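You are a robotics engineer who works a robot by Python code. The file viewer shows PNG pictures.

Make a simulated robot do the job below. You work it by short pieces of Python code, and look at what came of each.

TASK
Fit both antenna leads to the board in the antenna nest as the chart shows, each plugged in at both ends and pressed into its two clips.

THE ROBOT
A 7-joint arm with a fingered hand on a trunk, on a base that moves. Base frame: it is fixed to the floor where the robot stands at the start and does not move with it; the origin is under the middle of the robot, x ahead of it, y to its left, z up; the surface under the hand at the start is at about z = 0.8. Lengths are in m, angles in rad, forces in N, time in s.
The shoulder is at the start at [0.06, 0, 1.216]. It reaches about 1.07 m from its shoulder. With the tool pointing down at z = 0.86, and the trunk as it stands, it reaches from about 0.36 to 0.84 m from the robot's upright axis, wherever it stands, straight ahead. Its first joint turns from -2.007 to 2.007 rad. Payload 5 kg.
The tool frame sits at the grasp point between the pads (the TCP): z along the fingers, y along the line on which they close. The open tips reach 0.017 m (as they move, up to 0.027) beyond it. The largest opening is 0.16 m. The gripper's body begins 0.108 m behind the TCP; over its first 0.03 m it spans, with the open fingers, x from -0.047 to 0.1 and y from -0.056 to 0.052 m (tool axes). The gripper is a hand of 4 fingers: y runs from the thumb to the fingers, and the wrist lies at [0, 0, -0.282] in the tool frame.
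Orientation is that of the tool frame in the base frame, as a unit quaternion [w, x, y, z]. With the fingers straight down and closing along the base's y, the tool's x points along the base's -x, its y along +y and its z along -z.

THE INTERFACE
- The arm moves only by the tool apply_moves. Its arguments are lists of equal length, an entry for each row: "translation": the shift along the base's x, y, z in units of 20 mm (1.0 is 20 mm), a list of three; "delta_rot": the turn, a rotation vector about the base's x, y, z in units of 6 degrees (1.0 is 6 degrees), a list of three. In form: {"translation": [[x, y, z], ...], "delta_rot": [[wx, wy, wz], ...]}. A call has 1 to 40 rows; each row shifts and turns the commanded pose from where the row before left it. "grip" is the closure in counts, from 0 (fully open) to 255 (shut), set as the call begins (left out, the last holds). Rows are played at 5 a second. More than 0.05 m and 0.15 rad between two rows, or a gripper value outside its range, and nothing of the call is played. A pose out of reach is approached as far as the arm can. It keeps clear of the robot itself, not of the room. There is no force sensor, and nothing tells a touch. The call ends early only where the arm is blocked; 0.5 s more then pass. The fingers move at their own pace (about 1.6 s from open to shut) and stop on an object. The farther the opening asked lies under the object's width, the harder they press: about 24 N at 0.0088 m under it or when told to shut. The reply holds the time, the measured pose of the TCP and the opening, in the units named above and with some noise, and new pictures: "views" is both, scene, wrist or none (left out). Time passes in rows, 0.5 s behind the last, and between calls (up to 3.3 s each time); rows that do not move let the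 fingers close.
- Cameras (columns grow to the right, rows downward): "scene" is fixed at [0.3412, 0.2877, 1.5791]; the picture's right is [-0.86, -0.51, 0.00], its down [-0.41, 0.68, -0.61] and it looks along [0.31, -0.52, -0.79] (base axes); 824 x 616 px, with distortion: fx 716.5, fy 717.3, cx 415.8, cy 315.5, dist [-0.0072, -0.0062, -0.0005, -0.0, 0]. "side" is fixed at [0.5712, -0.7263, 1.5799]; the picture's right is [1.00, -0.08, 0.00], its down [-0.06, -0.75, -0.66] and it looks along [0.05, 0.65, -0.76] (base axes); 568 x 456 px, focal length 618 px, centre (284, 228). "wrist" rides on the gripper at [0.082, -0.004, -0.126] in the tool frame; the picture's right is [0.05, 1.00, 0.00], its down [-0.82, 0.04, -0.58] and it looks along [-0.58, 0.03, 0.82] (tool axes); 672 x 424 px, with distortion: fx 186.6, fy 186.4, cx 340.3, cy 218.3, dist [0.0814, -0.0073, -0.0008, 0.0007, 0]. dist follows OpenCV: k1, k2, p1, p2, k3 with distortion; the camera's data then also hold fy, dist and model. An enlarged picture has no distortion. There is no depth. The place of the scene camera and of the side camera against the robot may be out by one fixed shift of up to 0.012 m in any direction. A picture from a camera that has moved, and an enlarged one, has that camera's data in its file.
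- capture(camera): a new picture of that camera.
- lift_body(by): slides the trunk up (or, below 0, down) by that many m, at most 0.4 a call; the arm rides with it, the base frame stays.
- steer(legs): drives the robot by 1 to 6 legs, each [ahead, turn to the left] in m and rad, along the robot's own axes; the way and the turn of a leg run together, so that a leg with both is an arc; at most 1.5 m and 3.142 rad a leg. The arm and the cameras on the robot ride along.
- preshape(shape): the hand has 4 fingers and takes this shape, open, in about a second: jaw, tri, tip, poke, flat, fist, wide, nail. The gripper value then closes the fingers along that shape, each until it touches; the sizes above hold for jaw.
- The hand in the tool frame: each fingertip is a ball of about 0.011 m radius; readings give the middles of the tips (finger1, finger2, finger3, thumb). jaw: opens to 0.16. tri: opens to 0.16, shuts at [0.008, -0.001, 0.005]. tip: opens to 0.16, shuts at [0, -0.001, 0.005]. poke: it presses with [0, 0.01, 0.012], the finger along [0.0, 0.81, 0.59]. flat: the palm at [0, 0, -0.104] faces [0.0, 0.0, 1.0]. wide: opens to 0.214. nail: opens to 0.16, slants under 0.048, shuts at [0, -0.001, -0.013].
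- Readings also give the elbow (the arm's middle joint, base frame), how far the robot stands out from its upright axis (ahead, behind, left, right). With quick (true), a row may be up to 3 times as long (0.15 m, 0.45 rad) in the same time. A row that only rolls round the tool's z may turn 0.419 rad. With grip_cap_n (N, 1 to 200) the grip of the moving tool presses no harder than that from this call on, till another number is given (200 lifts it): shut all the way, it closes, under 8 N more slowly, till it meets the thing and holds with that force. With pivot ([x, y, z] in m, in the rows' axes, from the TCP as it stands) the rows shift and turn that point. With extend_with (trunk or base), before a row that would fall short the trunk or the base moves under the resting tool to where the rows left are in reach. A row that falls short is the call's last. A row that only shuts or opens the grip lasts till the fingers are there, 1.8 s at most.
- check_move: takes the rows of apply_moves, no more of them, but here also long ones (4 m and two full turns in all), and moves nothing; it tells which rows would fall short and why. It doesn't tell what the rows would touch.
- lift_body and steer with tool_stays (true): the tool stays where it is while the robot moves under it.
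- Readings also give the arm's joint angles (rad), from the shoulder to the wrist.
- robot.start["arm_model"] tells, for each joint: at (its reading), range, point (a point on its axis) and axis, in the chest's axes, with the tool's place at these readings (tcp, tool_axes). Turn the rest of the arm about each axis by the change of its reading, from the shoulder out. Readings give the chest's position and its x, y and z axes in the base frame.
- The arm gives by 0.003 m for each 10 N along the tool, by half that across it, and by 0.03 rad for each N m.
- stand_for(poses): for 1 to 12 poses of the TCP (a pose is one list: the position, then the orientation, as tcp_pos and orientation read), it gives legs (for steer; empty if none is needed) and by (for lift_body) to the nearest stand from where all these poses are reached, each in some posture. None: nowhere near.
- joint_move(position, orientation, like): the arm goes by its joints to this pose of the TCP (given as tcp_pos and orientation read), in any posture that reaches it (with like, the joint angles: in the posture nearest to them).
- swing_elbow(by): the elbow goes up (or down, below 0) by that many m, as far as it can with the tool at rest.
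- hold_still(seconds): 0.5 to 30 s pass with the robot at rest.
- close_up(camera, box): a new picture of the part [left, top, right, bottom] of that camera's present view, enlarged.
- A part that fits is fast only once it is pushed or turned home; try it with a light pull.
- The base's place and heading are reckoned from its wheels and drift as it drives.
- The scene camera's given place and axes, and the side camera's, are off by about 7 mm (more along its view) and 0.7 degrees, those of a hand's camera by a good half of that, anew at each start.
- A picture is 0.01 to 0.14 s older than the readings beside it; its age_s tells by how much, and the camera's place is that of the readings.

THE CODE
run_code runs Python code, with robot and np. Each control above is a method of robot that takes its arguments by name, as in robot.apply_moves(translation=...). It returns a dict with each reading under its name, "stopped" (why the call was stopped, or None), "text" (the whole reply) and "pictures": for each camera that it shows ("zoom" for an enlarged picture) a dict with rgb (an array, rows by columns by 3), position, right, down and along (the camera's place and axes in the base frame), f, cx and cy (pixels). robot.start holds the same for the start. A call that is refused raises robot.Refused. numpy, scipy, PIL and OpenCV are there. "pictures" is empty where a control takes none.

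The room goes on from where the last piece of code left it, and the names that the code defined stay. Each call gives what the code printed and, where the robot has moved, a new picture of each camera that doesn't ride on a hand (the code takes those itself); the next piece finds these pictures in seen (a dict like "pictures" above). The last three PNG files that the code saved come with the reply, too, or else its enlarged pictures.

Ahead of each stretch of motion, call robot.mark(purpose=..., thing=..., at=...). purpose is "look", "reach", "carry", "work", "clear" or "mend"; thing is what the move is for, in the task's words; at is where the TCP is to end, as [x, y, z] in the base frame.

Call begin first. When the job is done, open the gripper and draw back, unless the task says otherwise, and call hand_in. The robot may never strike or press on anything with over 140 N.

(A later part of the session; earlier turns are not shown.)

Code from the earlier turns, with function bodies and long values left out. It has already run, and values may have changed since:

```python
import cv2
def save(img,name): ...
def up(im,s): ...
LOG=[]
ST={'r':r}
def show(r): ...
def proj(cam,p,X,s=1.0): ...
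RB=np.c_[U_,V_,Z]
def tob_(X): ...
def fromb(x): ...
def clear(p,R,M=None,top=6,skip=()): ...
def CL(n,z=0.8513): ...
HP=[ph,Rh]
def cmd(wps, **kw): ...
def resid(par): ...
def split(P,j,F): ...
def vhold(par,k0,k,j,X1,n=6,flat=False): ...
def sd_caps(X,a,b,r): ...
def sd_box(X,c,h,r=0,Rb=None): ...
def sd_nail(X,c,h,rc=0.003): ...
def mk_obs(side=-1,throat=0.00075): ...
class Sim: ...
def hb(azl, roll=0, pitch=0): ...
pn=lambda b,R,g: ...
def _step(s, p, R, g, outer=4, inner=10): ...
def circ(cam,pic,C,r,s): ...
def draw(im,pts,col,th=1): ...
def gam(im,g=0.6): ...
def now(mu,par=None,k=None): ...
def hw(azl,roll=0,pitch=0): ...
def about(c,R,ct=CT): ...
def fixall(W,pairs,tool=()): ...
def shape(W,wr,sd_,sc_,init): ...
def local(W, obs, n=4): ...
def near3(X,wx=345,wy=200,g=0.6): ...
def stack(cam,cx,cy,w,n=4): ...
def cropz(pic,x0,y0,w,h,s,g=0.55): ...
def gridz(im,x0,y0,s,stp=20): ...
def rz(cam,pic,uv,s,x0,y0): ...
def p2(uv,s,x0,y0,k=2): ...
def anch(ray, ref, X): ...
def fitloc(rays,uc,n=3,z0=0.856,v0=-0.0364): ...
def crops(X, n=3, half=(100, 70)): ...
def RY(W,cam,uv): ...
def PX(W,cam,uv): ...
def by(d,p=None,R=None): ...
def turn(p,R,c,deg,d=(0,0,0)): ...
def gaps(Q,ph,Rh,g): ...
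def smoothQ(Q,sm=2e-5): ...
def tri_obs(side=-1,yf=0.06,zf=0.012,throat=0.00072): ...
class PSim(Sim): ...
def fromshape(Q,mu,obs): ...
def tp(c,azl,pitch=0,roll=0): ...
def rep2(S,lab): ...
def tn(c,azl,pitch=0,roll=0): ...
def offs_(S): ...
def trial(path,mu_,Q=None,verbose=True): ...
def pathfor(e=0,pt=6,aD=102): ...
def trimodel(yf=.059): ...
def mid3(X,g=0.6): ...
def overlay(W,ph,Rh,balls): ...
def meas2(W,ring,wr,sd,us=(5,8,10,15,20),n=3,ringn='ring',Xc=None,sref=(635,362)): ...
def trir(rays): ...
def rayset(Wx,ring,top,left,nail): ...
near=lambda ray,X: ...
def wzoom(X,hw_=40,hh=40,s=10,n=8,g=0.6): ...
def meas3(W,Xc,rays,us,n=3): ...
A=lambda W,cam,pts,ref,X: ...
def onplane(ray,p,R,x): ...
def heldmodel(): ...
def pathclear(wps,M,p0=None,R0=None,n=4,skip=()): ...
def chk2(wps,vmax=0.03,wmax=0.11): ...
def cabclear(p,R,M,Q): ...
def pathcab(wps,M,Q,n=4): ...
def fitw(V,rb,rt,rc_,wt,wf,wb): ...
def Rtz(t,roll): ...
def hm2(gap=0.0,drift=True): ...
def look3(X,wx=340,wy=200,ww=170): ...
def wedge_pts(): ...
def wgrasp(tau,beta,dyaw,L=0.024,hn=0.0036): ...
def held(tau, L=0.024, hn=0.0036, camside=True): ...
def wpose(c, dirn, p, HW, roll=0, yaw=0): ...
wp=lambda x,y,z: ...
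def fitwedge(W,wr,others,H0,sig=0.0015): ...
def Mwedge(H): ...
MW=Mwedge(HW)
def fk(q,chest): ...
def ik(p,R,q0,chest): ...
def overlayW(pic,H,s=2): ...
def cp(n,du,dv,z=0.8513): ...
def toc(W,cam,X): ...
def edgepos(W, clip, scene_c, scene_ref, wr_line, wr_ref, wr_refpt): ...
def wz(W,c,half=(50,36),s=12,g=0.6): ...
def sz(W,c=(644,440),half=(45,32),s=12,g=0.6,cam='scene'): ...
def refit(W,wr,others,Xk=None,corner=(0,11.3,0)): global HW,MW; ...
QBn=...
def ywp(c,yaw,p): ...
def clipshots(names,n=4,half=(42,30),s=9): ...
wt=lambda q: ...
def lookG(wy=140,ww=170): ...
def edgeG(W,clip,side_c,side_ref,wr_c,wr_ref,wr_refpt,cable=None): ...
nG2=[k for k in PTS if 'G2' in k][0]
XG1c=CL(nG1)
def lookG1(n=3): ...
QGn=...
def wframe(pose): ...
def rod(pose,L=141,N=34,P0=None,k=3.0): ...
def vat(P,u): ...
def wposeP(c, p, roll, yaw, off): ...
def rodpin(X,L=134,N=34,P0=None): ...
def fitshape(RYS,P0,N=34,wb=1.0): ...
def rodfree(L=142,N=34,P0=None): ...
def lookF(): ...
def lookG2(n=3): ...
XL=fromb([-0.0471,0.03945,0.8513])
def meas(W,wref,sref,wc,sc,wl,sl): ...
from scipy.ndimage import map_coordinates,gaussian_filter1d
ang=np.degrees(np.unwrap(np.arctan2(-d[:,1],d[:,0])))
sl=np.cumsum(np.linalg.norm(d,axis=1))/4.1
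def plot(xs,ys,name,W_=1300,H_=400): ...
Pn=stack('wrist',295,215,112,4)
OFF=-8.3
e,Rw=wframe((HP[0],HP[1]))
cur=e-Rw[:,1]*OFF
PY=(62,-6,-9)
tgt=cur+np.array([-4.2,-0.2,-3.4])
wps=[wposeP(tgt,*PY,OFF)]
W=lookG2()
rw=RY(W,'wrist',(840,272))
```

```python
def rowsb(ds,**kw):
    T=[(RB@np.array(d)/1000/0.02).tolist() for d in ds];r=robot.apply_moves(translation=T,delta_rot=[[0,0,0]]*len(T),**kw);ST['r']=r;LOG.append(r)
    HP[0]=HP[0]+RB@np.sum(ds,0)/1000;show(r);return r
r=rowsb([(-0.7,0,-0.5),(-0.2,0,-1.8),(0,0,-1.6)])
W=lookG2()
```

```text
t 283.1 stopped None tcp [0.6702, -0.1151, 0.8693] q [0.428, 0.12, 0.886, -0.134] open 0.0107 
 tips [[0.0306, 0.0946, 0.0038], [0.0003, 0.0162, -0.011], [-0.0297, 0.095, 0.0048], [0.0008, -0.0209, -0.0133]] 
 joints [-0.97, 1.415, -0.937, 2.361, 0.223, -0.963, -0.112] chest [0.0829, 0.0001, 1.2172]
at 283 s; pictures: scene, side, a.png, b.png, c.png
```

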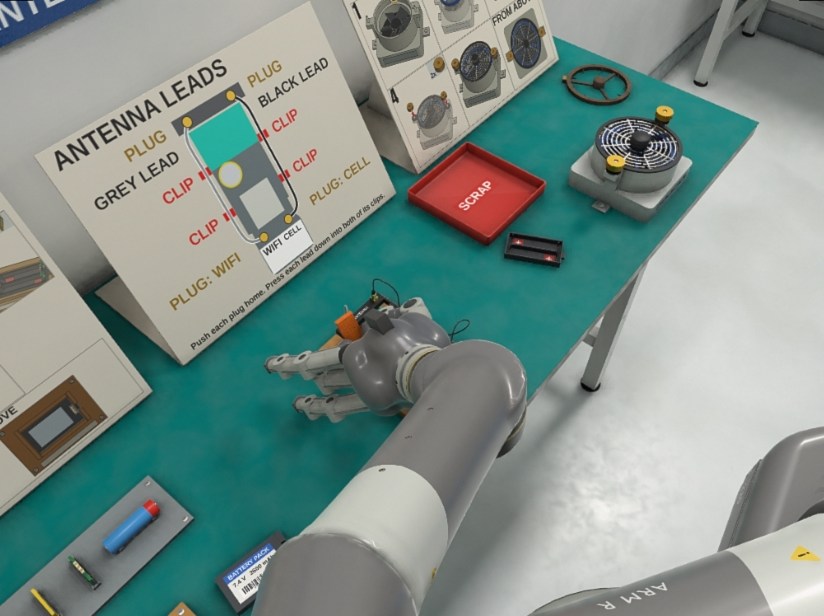

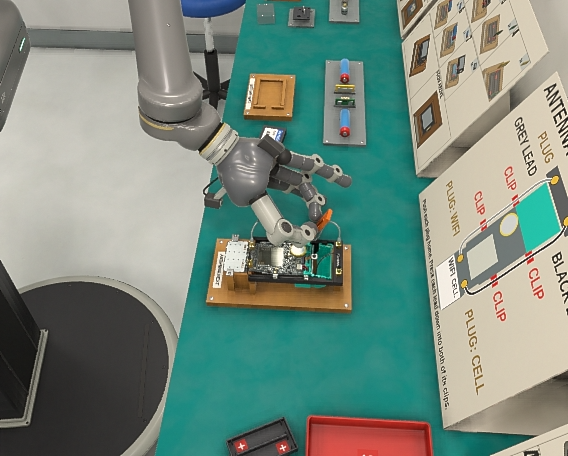

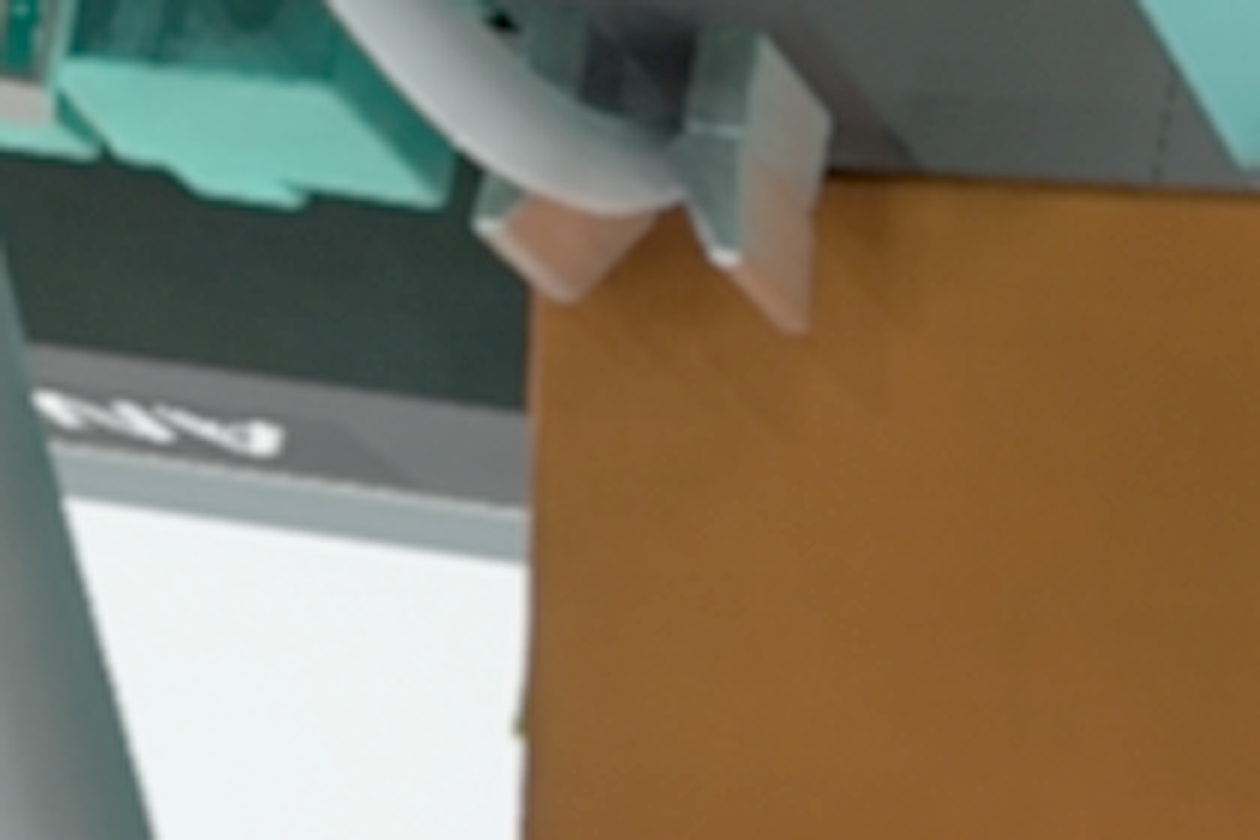

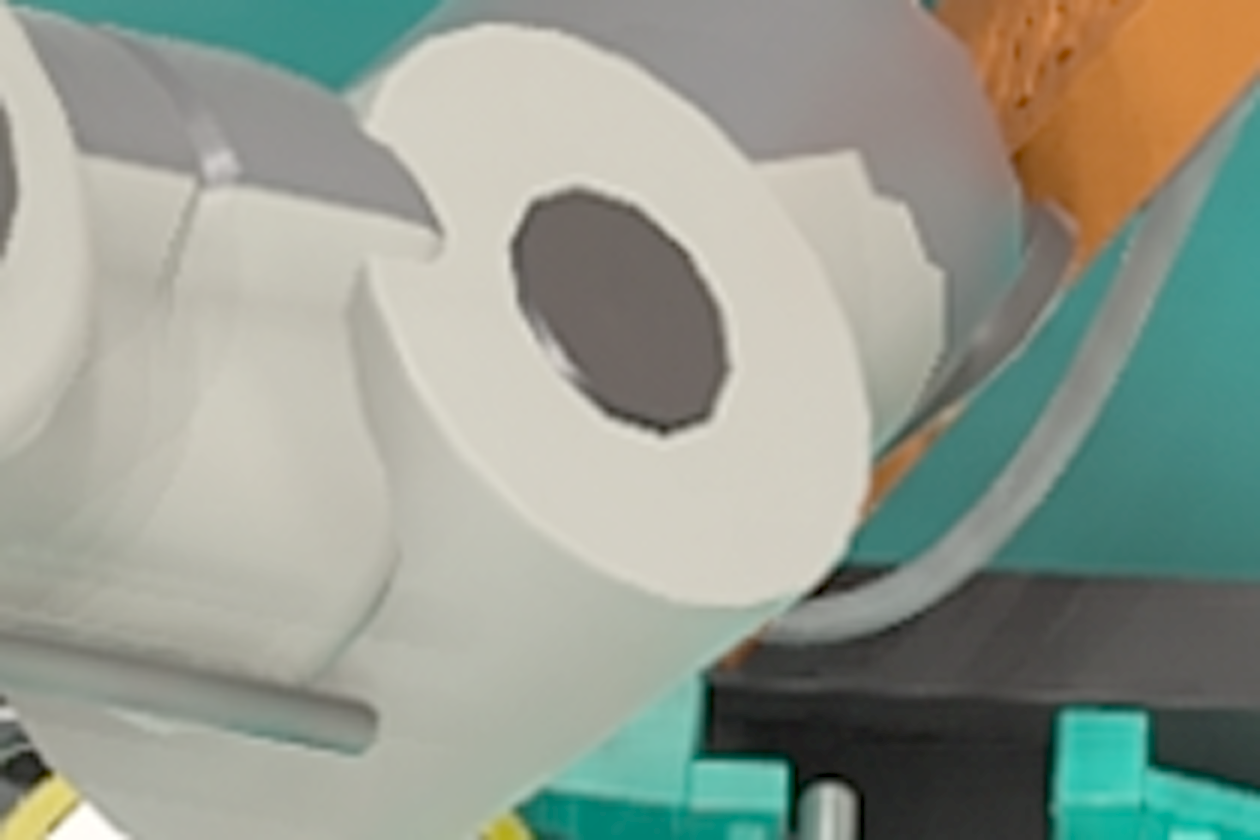

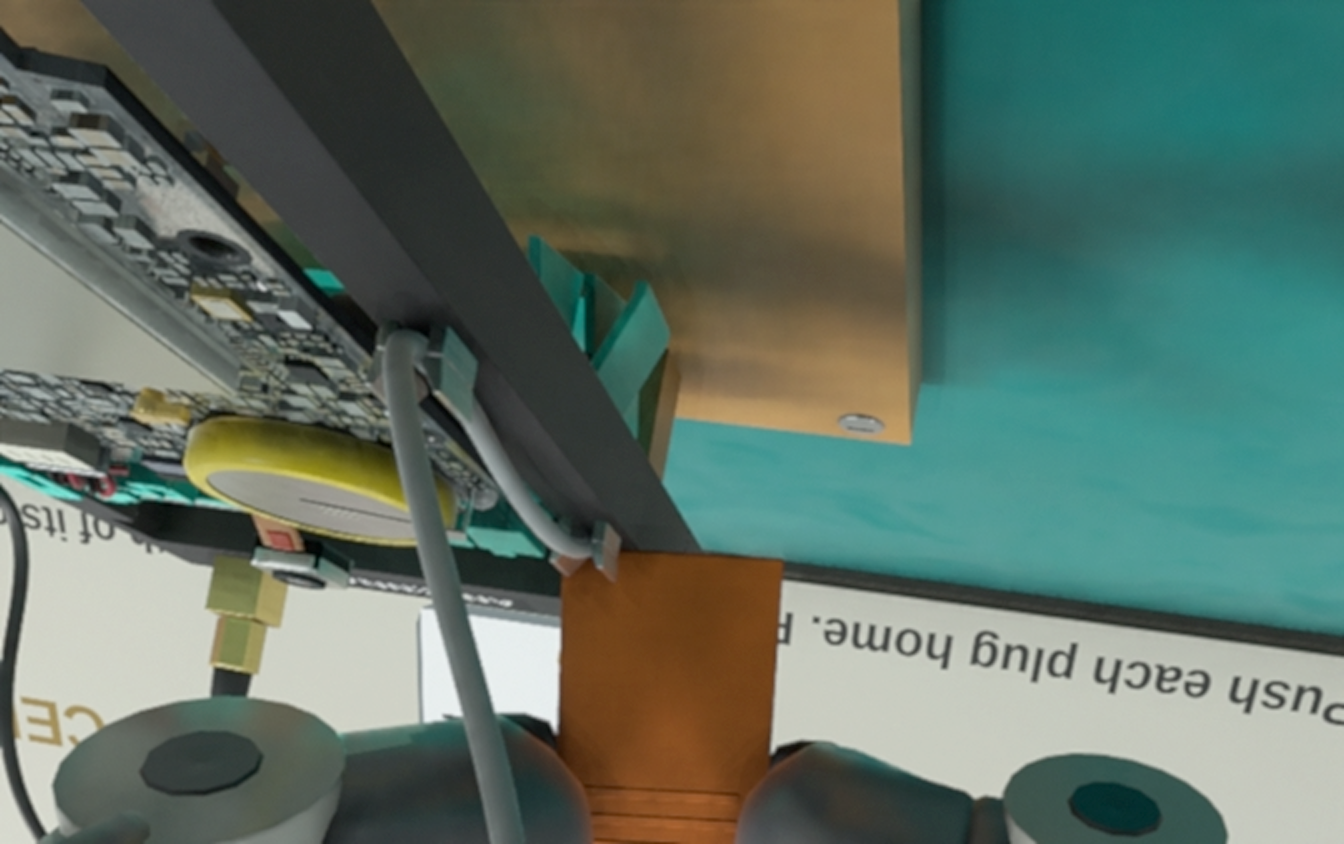

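```python
def prof(W,wref,pts,key='wrist',v=36.9):
    rw=RY(W,'wrist',wref)
    for q in pts:
        o,d=anch(RY(W,'wrist',q) if key=='wrist' else rz('wrist',W['wide'],q,2,0,0),rw,XL);Y=o+d*((fromb([0,v/1000,0.85])-o)@RB[:,1])/(d@RB[:,1]);print(q,(tob_(Y)*1000).round(1))
prof(W,(760,294),[(392,0),(440,60),(490,112),(540,148),(590,168),(640,176),(675,174)])
prof(W,(760,294),[(478,425),(492,455),(512,487),(535,517),(560,541)],'wide')
for p in(62,66):
    w=wposeP([-52.7,36.4,846.4],p,-6,-7,OFF);print(p,clear(w[0],w[1],MW,top=4,skip=('orange','railG')),cabclear(*w,MW,QGn),cabclear(*w,MW,QBn))
e,Rw=wframe((HP[0],HP[1]));print('model point now',(e-Rw[:,1]*OFF).round(2))
```

```text
(392, 0) [-64.6  36.9 850.9]
(440, 60) [-61.5  36.9 851. ]
(490, 112) [-58.1  36.9 851. ]
(540, 148) [-54.8  36.9 850.8]
(590, 168) [-51.5  36.9 850.3]
(640, 176) [-48.1  36.9 849.5]
(675, 174) [-45.8  36.9 848.8]
(478, 425) [-80.8  36.9 848.7]
(492, 455) [-76.8  36.9 849.6]
(512, 487) [-71.2  36.9 850.4]
(535, 517) [-64.2  36.9 850.8]
(560, 541) [-55.9  36.9 850.7]
62 [(0.2, 'wedge', 'clipG1'), (12.8, 'tnail', 'clipG1'), (14.3, 'ttip', 'coin'), (15.6, 'tdip', 'coin')] (18.8, 'tdip') (19.9, 'tdip')
66 [(0.3, 'wedge', 'clipG1'), (13.0, 'tnail', 'clipG1'), (14.2, 'ttip', 'coin'), (15.1, 'tdip', 'coin')] (14.3, 'tdip') (15.9, 'tdip')
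model point now [-42.9   35.66 846.87]
at 283 s; pictures: none, as the robot has not moved
```

```python
Wa=W
r=rowsb([(0.3,0,2.0),(0.2,0,3.0),(-1.5,0,1.6),(-3.5,0.1,0),(-3.5,0.1,0),(-2.1,0,-0.8)])
W=lookG2()
```

```text
t 284.6 stopped None tcp [0.6593, -0.1148, 0.8745] q [0.428, 0.12, 0.886, -0.134] open 0.0107 
 tips [[0.0306, 0.0946, 0.0038], [0.0003, 0.0162, -0.011], [-0.0297, 0.095, 0.0048], [0.0008, -0.0209, -0.0133]] 
 joints [-0.984, 1.401, -0.939, 2.395, 0.232, -0.983, -0.112] chest [0.0829, -0.0, 1.2172]
at 285 s; pictures: scene, side, a.png, b.png, c.png
```

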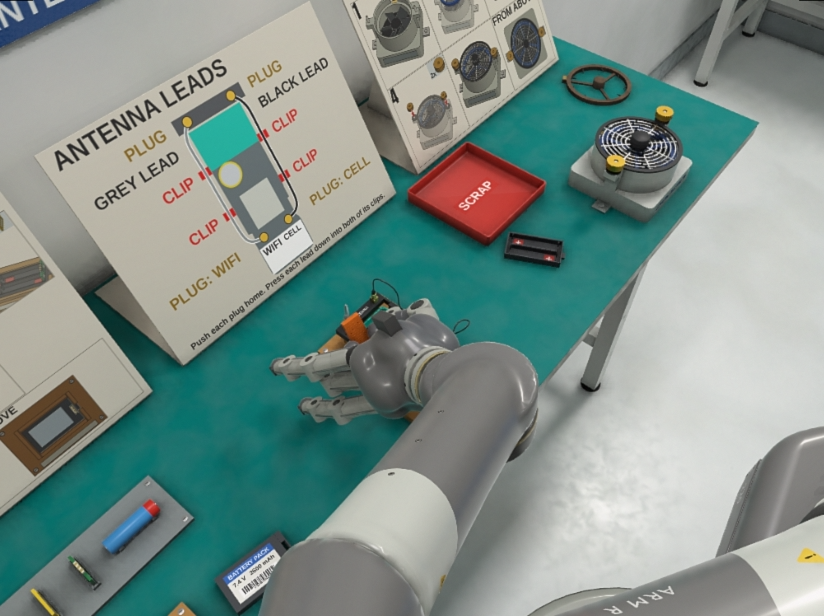

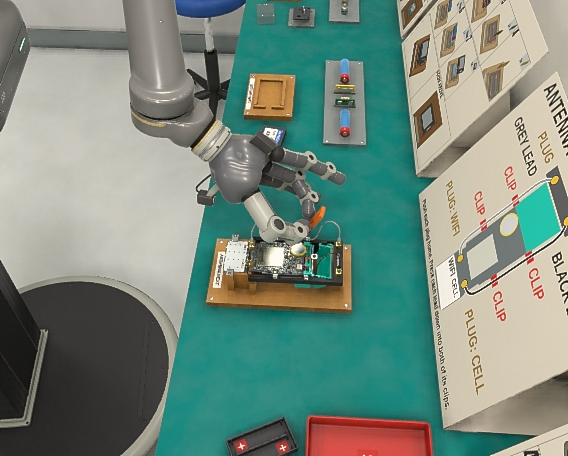

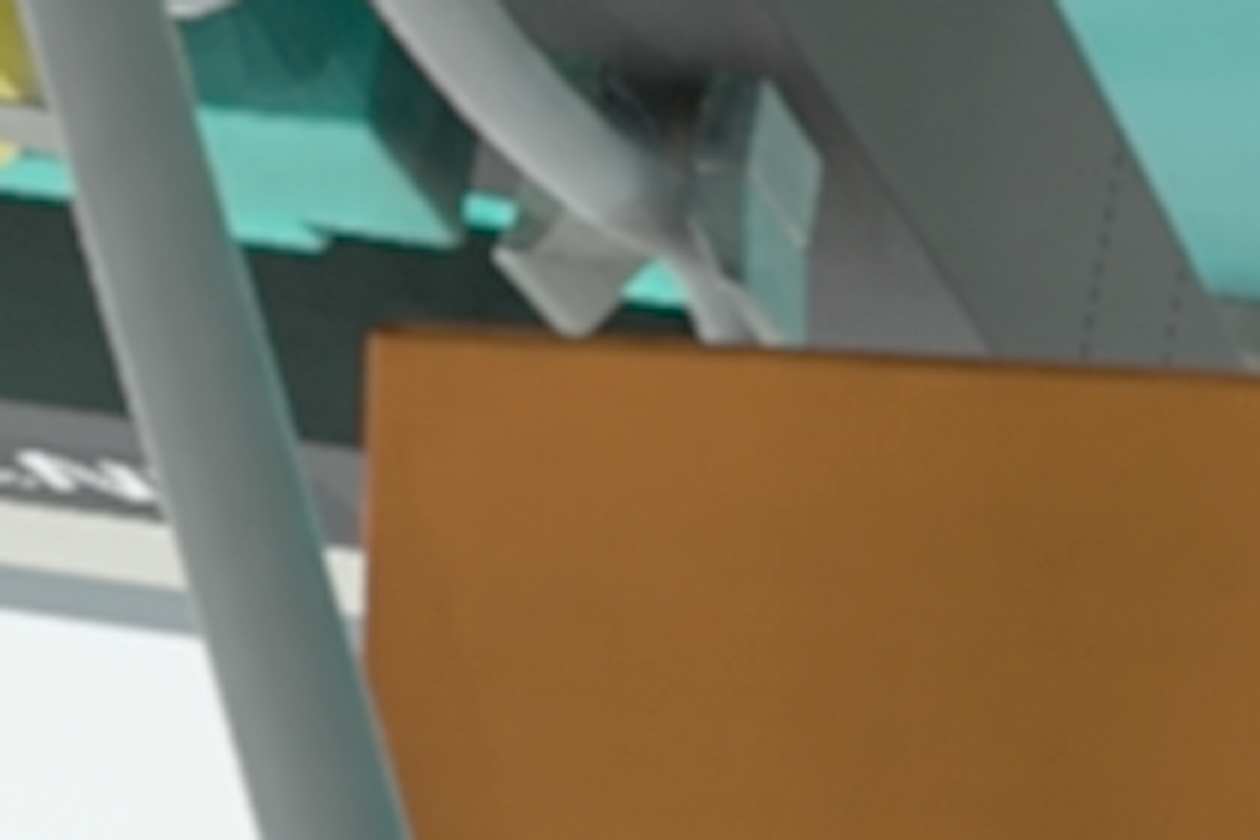

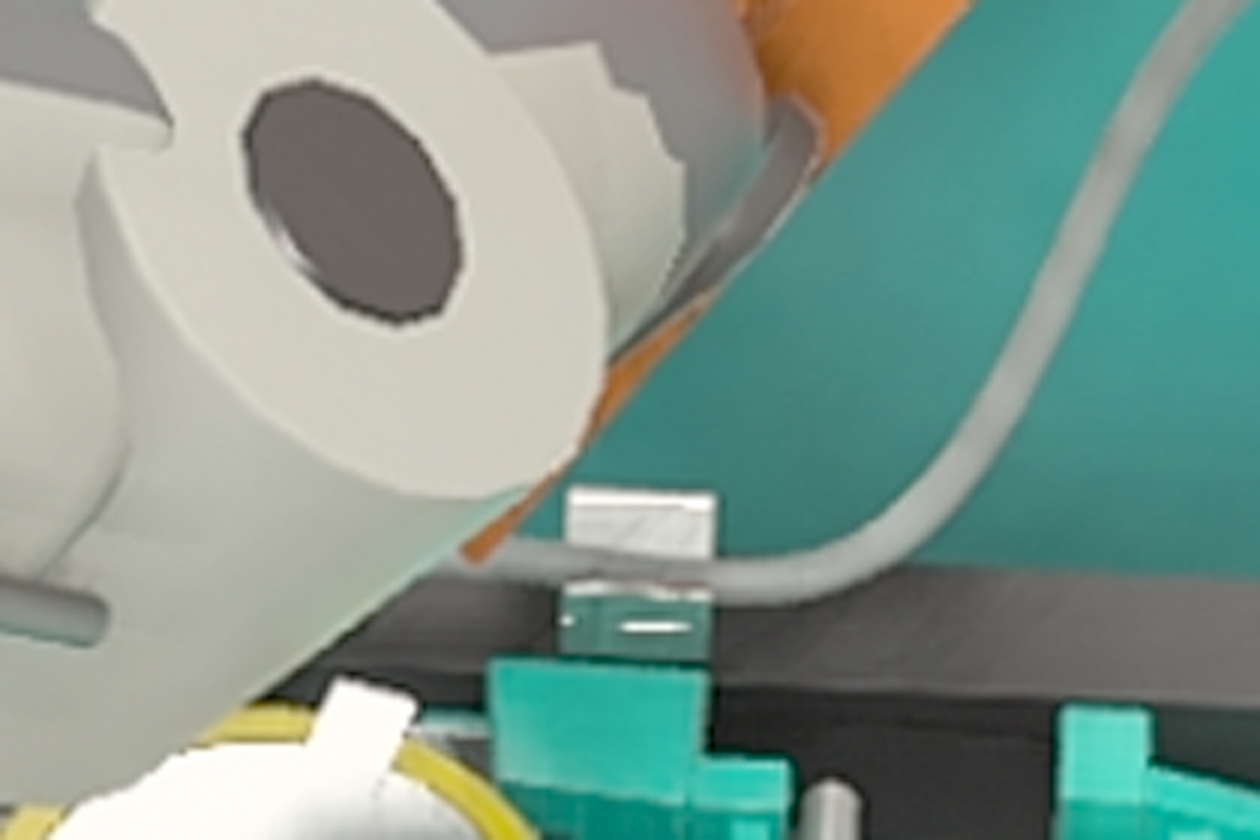

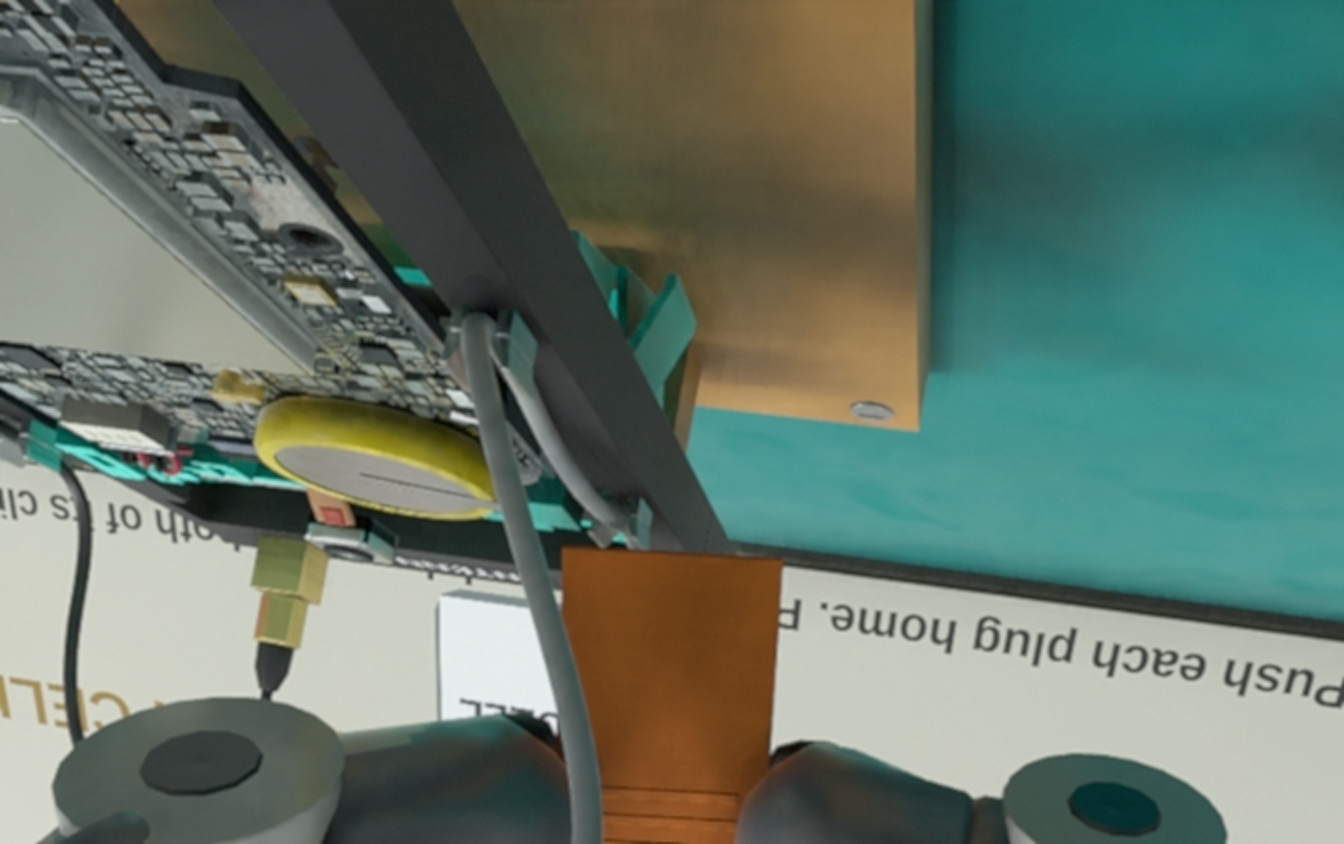

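```python
meas(W,(760,322),(643,495),(372,330),(470,560),[(435,0),(490,70),(550,135),(610,190),(670,222),(710,270),(735,340)],[(530,555),(570,562),(640,575),(720,583)])
```

```text
corner [-54.   33.2 854.2] [0.01 0.01] minus model [-0.5  0.2  1.2]
(530, 555) [614. 192.] [-51.6  37.  850.1] 0.01
(570, 562) [631. 201.] [-49.9  37.  849.8] 0.02
(640, 575) [662. 217.] [-47.1  36.9 849.3] 0.02
(720, 583) [695. 246.] [-43.8  36.9 849. ] 0.01
at 285 s; pictures: none, as the robot has not moved
```

```python
r=rowsb([(0.1,0,-1.0),(0,0,-1.7),(0,0,-1.8),(0,0,-1.5)])
W=lookG2()
```

```text
t 285.8 stopped None tcp [0.6587, -0.1142, 0.8672] q [0.427, 0.119, 0.886, -0.133] open 0.0107 
 tips [[0.0306, 0.0946, 0.0038], [0.0003, 0.0162, -0.011], [-0.0297, 0.095, 0.0048], [0.0008, -0.0209, -0.0133]] 
 joints [-0.983, 1.415, -0.927, 2.386, 0.246, -0.983, -0.112] chest [0.0828, 0.0001, 1.2172]
at 286 s; pictures: scene, side, a.png, b.png, c.png
```

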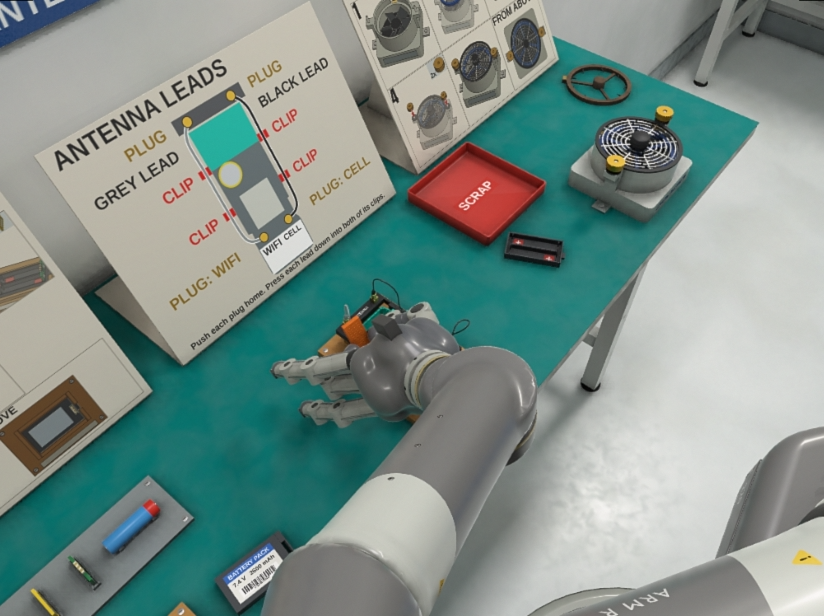

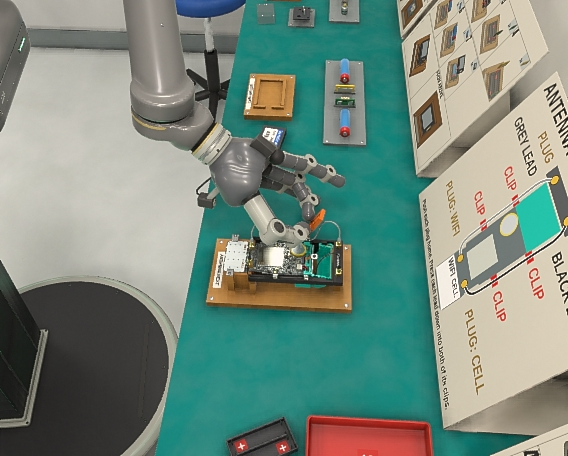

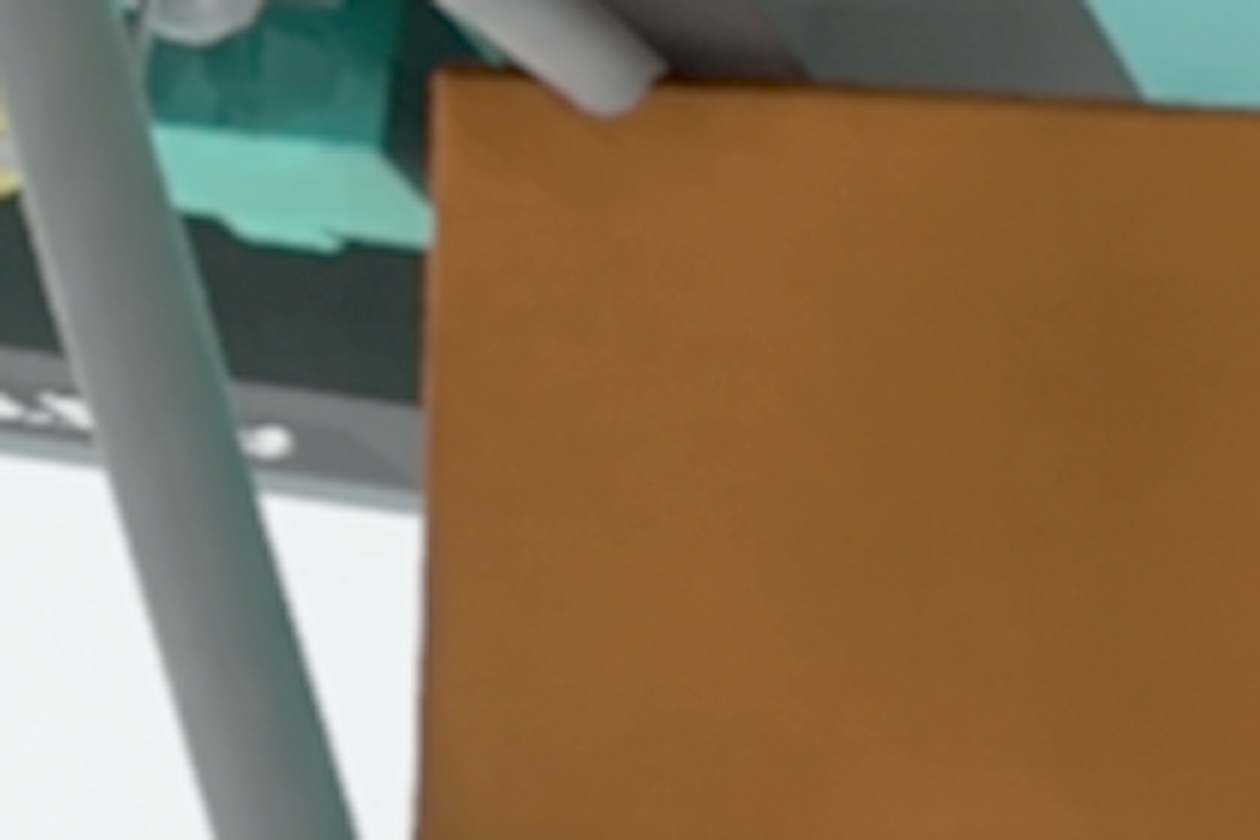

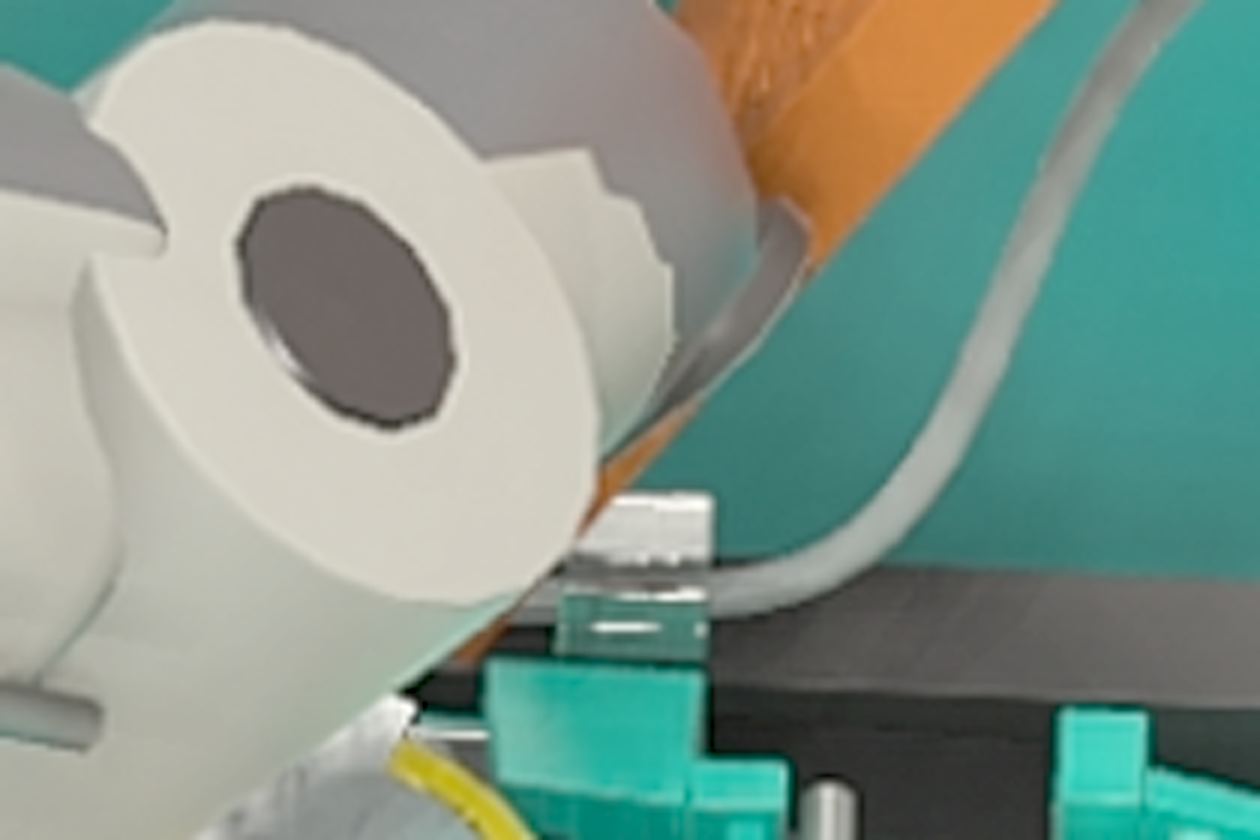

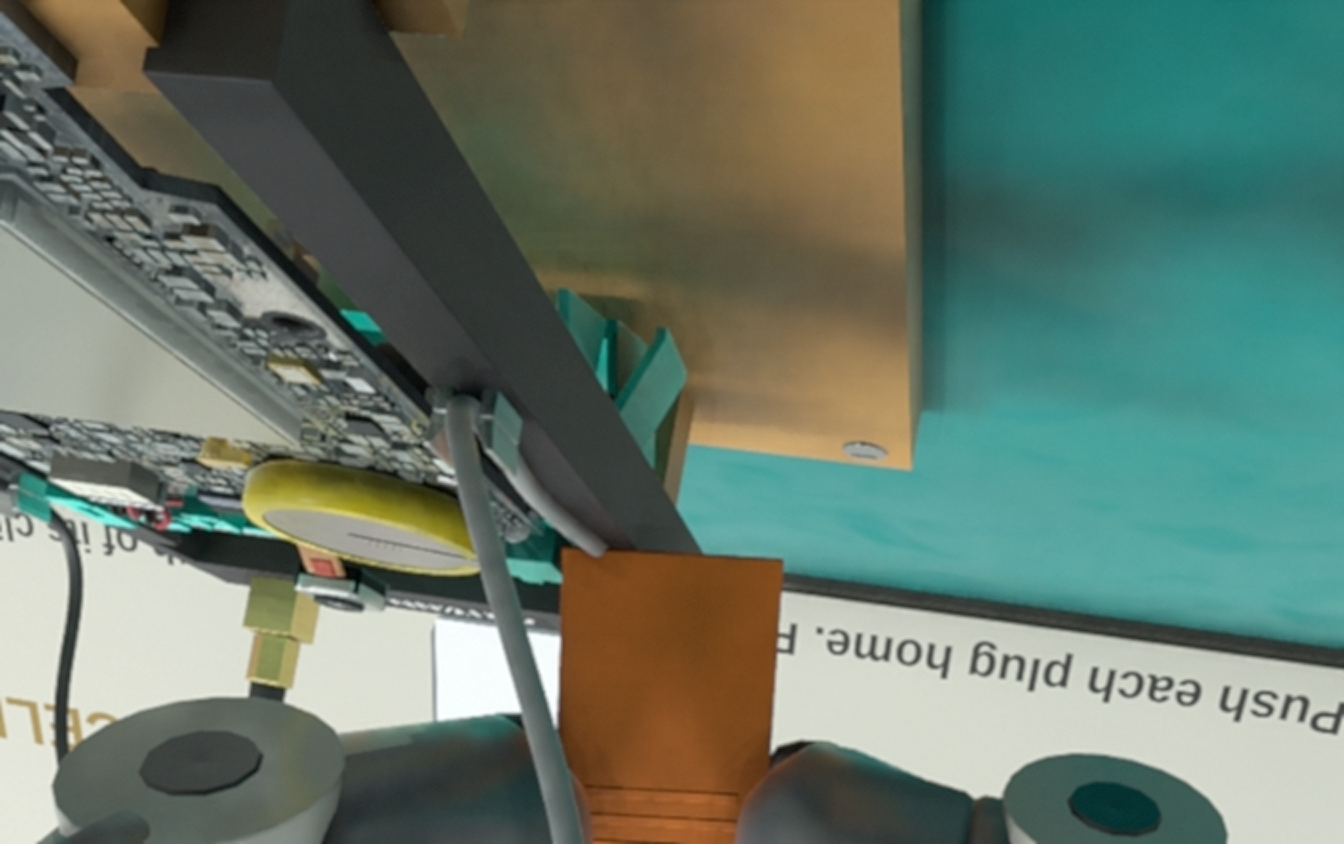

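```python
w=by((-1,1,17))
robot.mark(purpose='clear',thing='lift the wedge off the grey lead',at=w[0].tolist())
r=cmd([w],vmax=0.005)
W=lookG2(4)
```

```text
t 287.2 stopped None tcp [0.6607, -0.1139, 0.8842] q [0.427, 0.119, 0.886, -0.133] open 0.0107 
 tips [[0.0306, 0.0946, 0.0038], [0.0003, 0.0162, -0.011], [-0.0297, 0.095, 0.0048], [0.0008, -0.0209, -0.0133]] 
 joints [-0.991, 1.372, -0.956, 2.41, 0.206, -0.974, -0.119] chest [0.0829, -0.0, 1.2172]
at 287 s; pictures: scene, side, a.png, b.png, c.png
```

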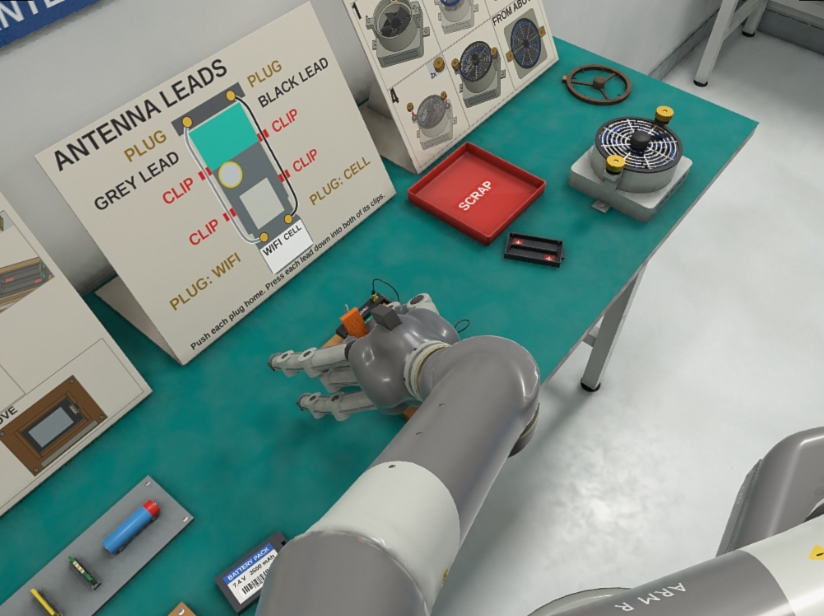

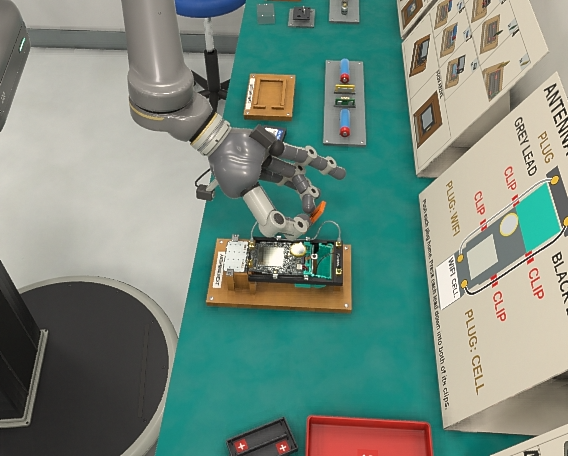

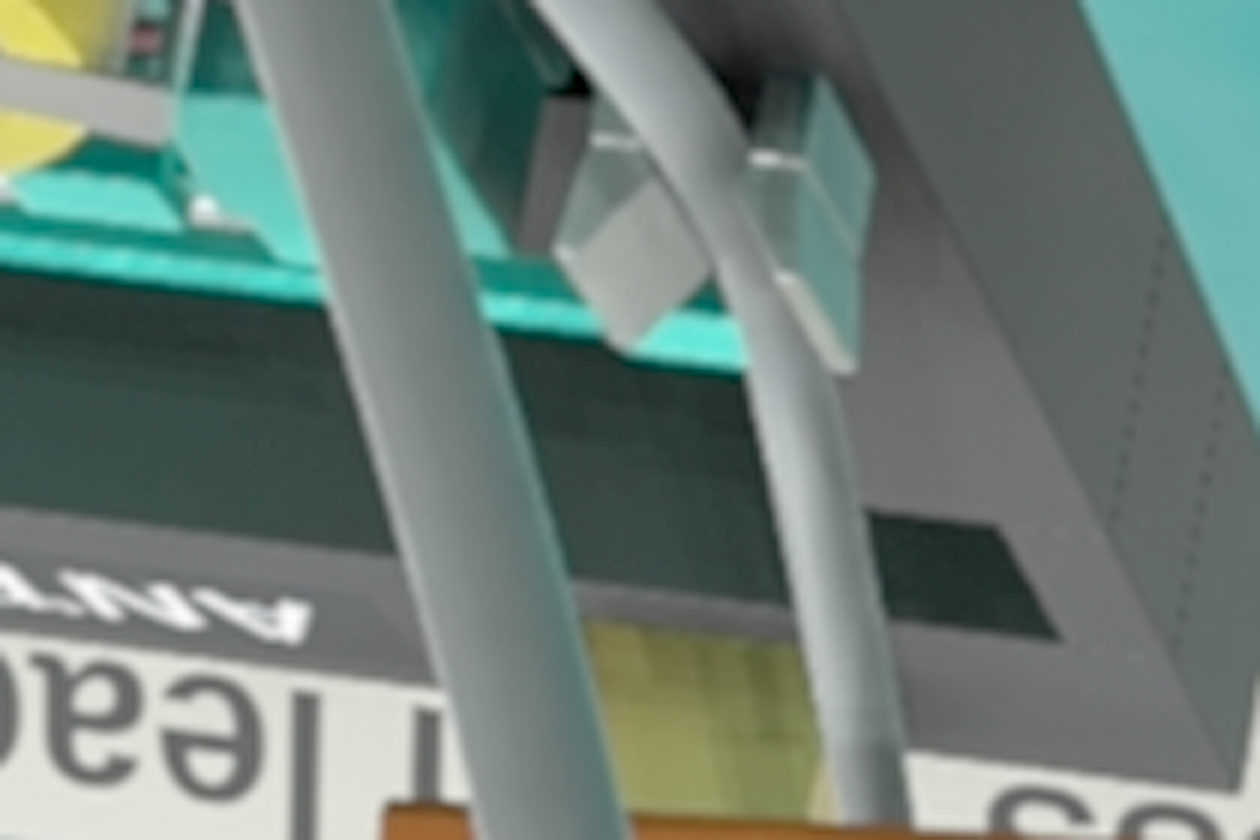

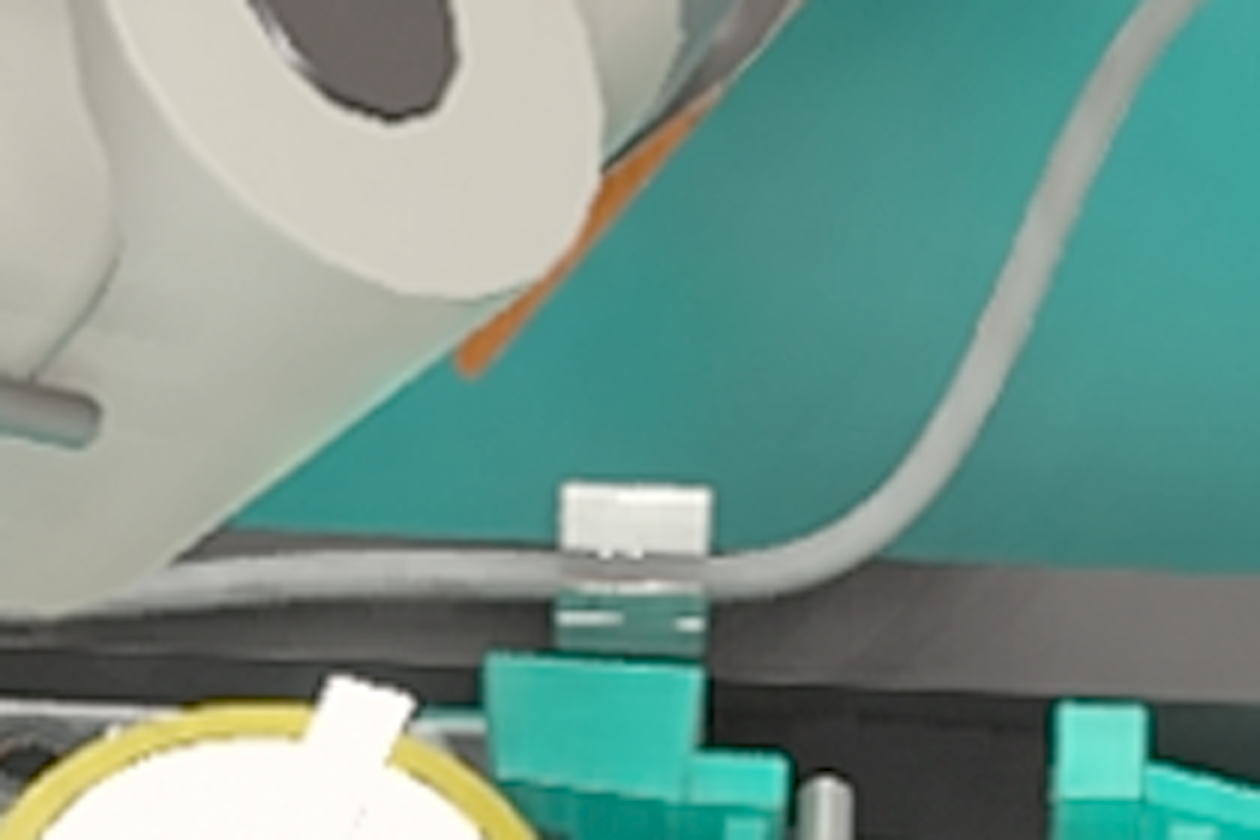

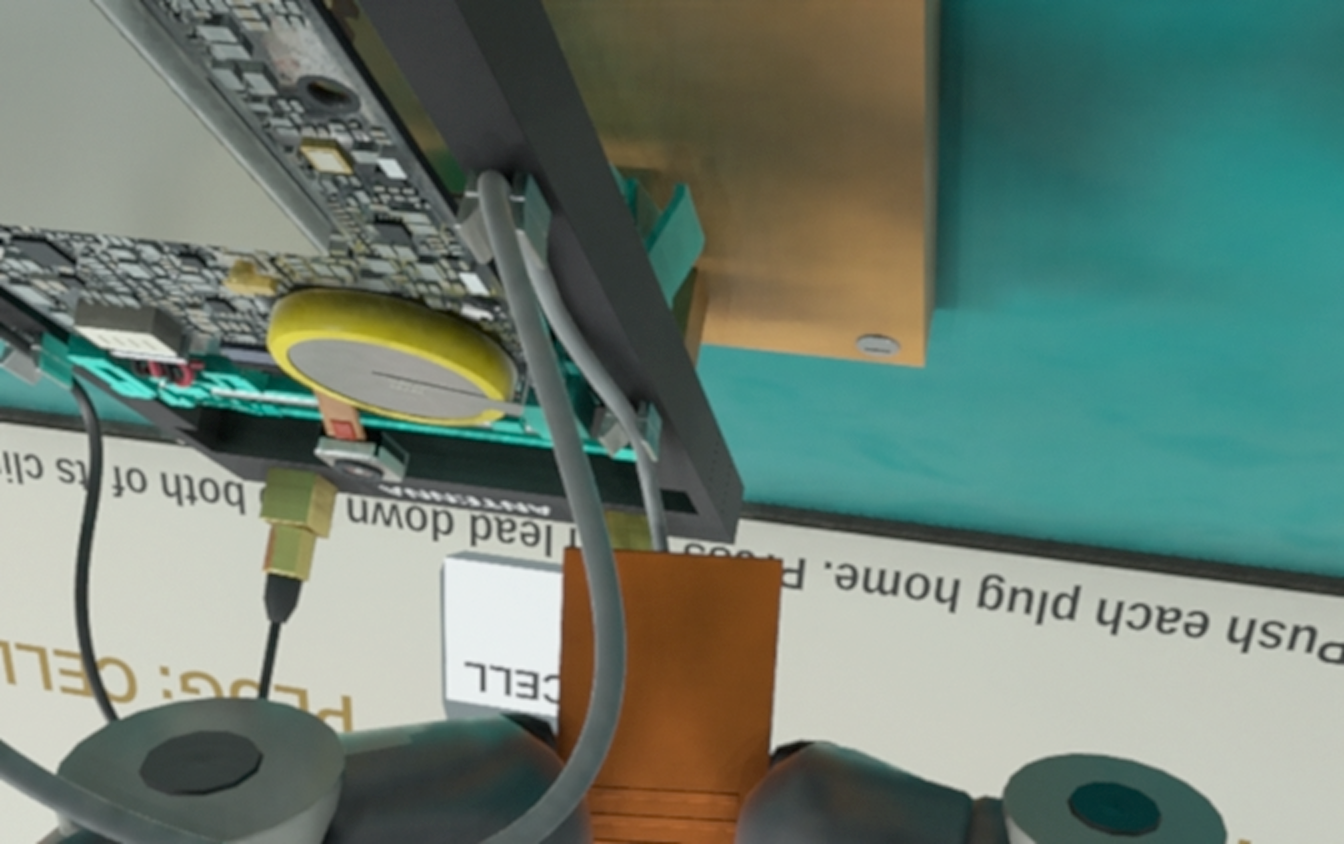

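```python
meas(W,(815,323),(637,488),None,None,[(590,0),(650,80),(700,165),(750,265),(790,370),(820,500),(850,650)],[(450,571),(500,572),(550,573),(640,577),(720,577),(760,574)])
P1=stack('wrist',330,142,112,6);c=proj('wrist',P1,XG1c)[0];x0,y0=int(c[0]-30),int(c[1]-55);A1=cropz(P1,x0,y0,80,64,8,0.6)
P2_=stack('wrist',315,112,112,6);c=proj('wrist',P2_,CL(nG2))[0];x0,y0=int(c[0]-45),int(c[1]-85);A2=cv2.resize(cropz(P2_,x0,y0,125,100,8,0.6),(640,512),interpolation=cv2.INTER_AREA)
save(np.hstack([A1,A2]),'a')
save(clipshots(['clipB2','clipB1']),'b')
```

```text
(450, 571) [638.  62.] [-54.5  36.8 848.7] 0.02
(500, 572) [663. 101.] [-52.5  36.8 848.7] 0.01
(550, 573) [685. 138.] [-50.5  36.8 848.8] 0.01
(640, 577) [720. 204.] [-46.8  36.8 848.9] 0.03
(720, 577) [750. 265.] [-43.6  36.8 849.1] 0.01
(760, 574) [765. 301.] [-42.   36.9 849.3] 0.01
at 287 s; pictures: a.png, b.png
```

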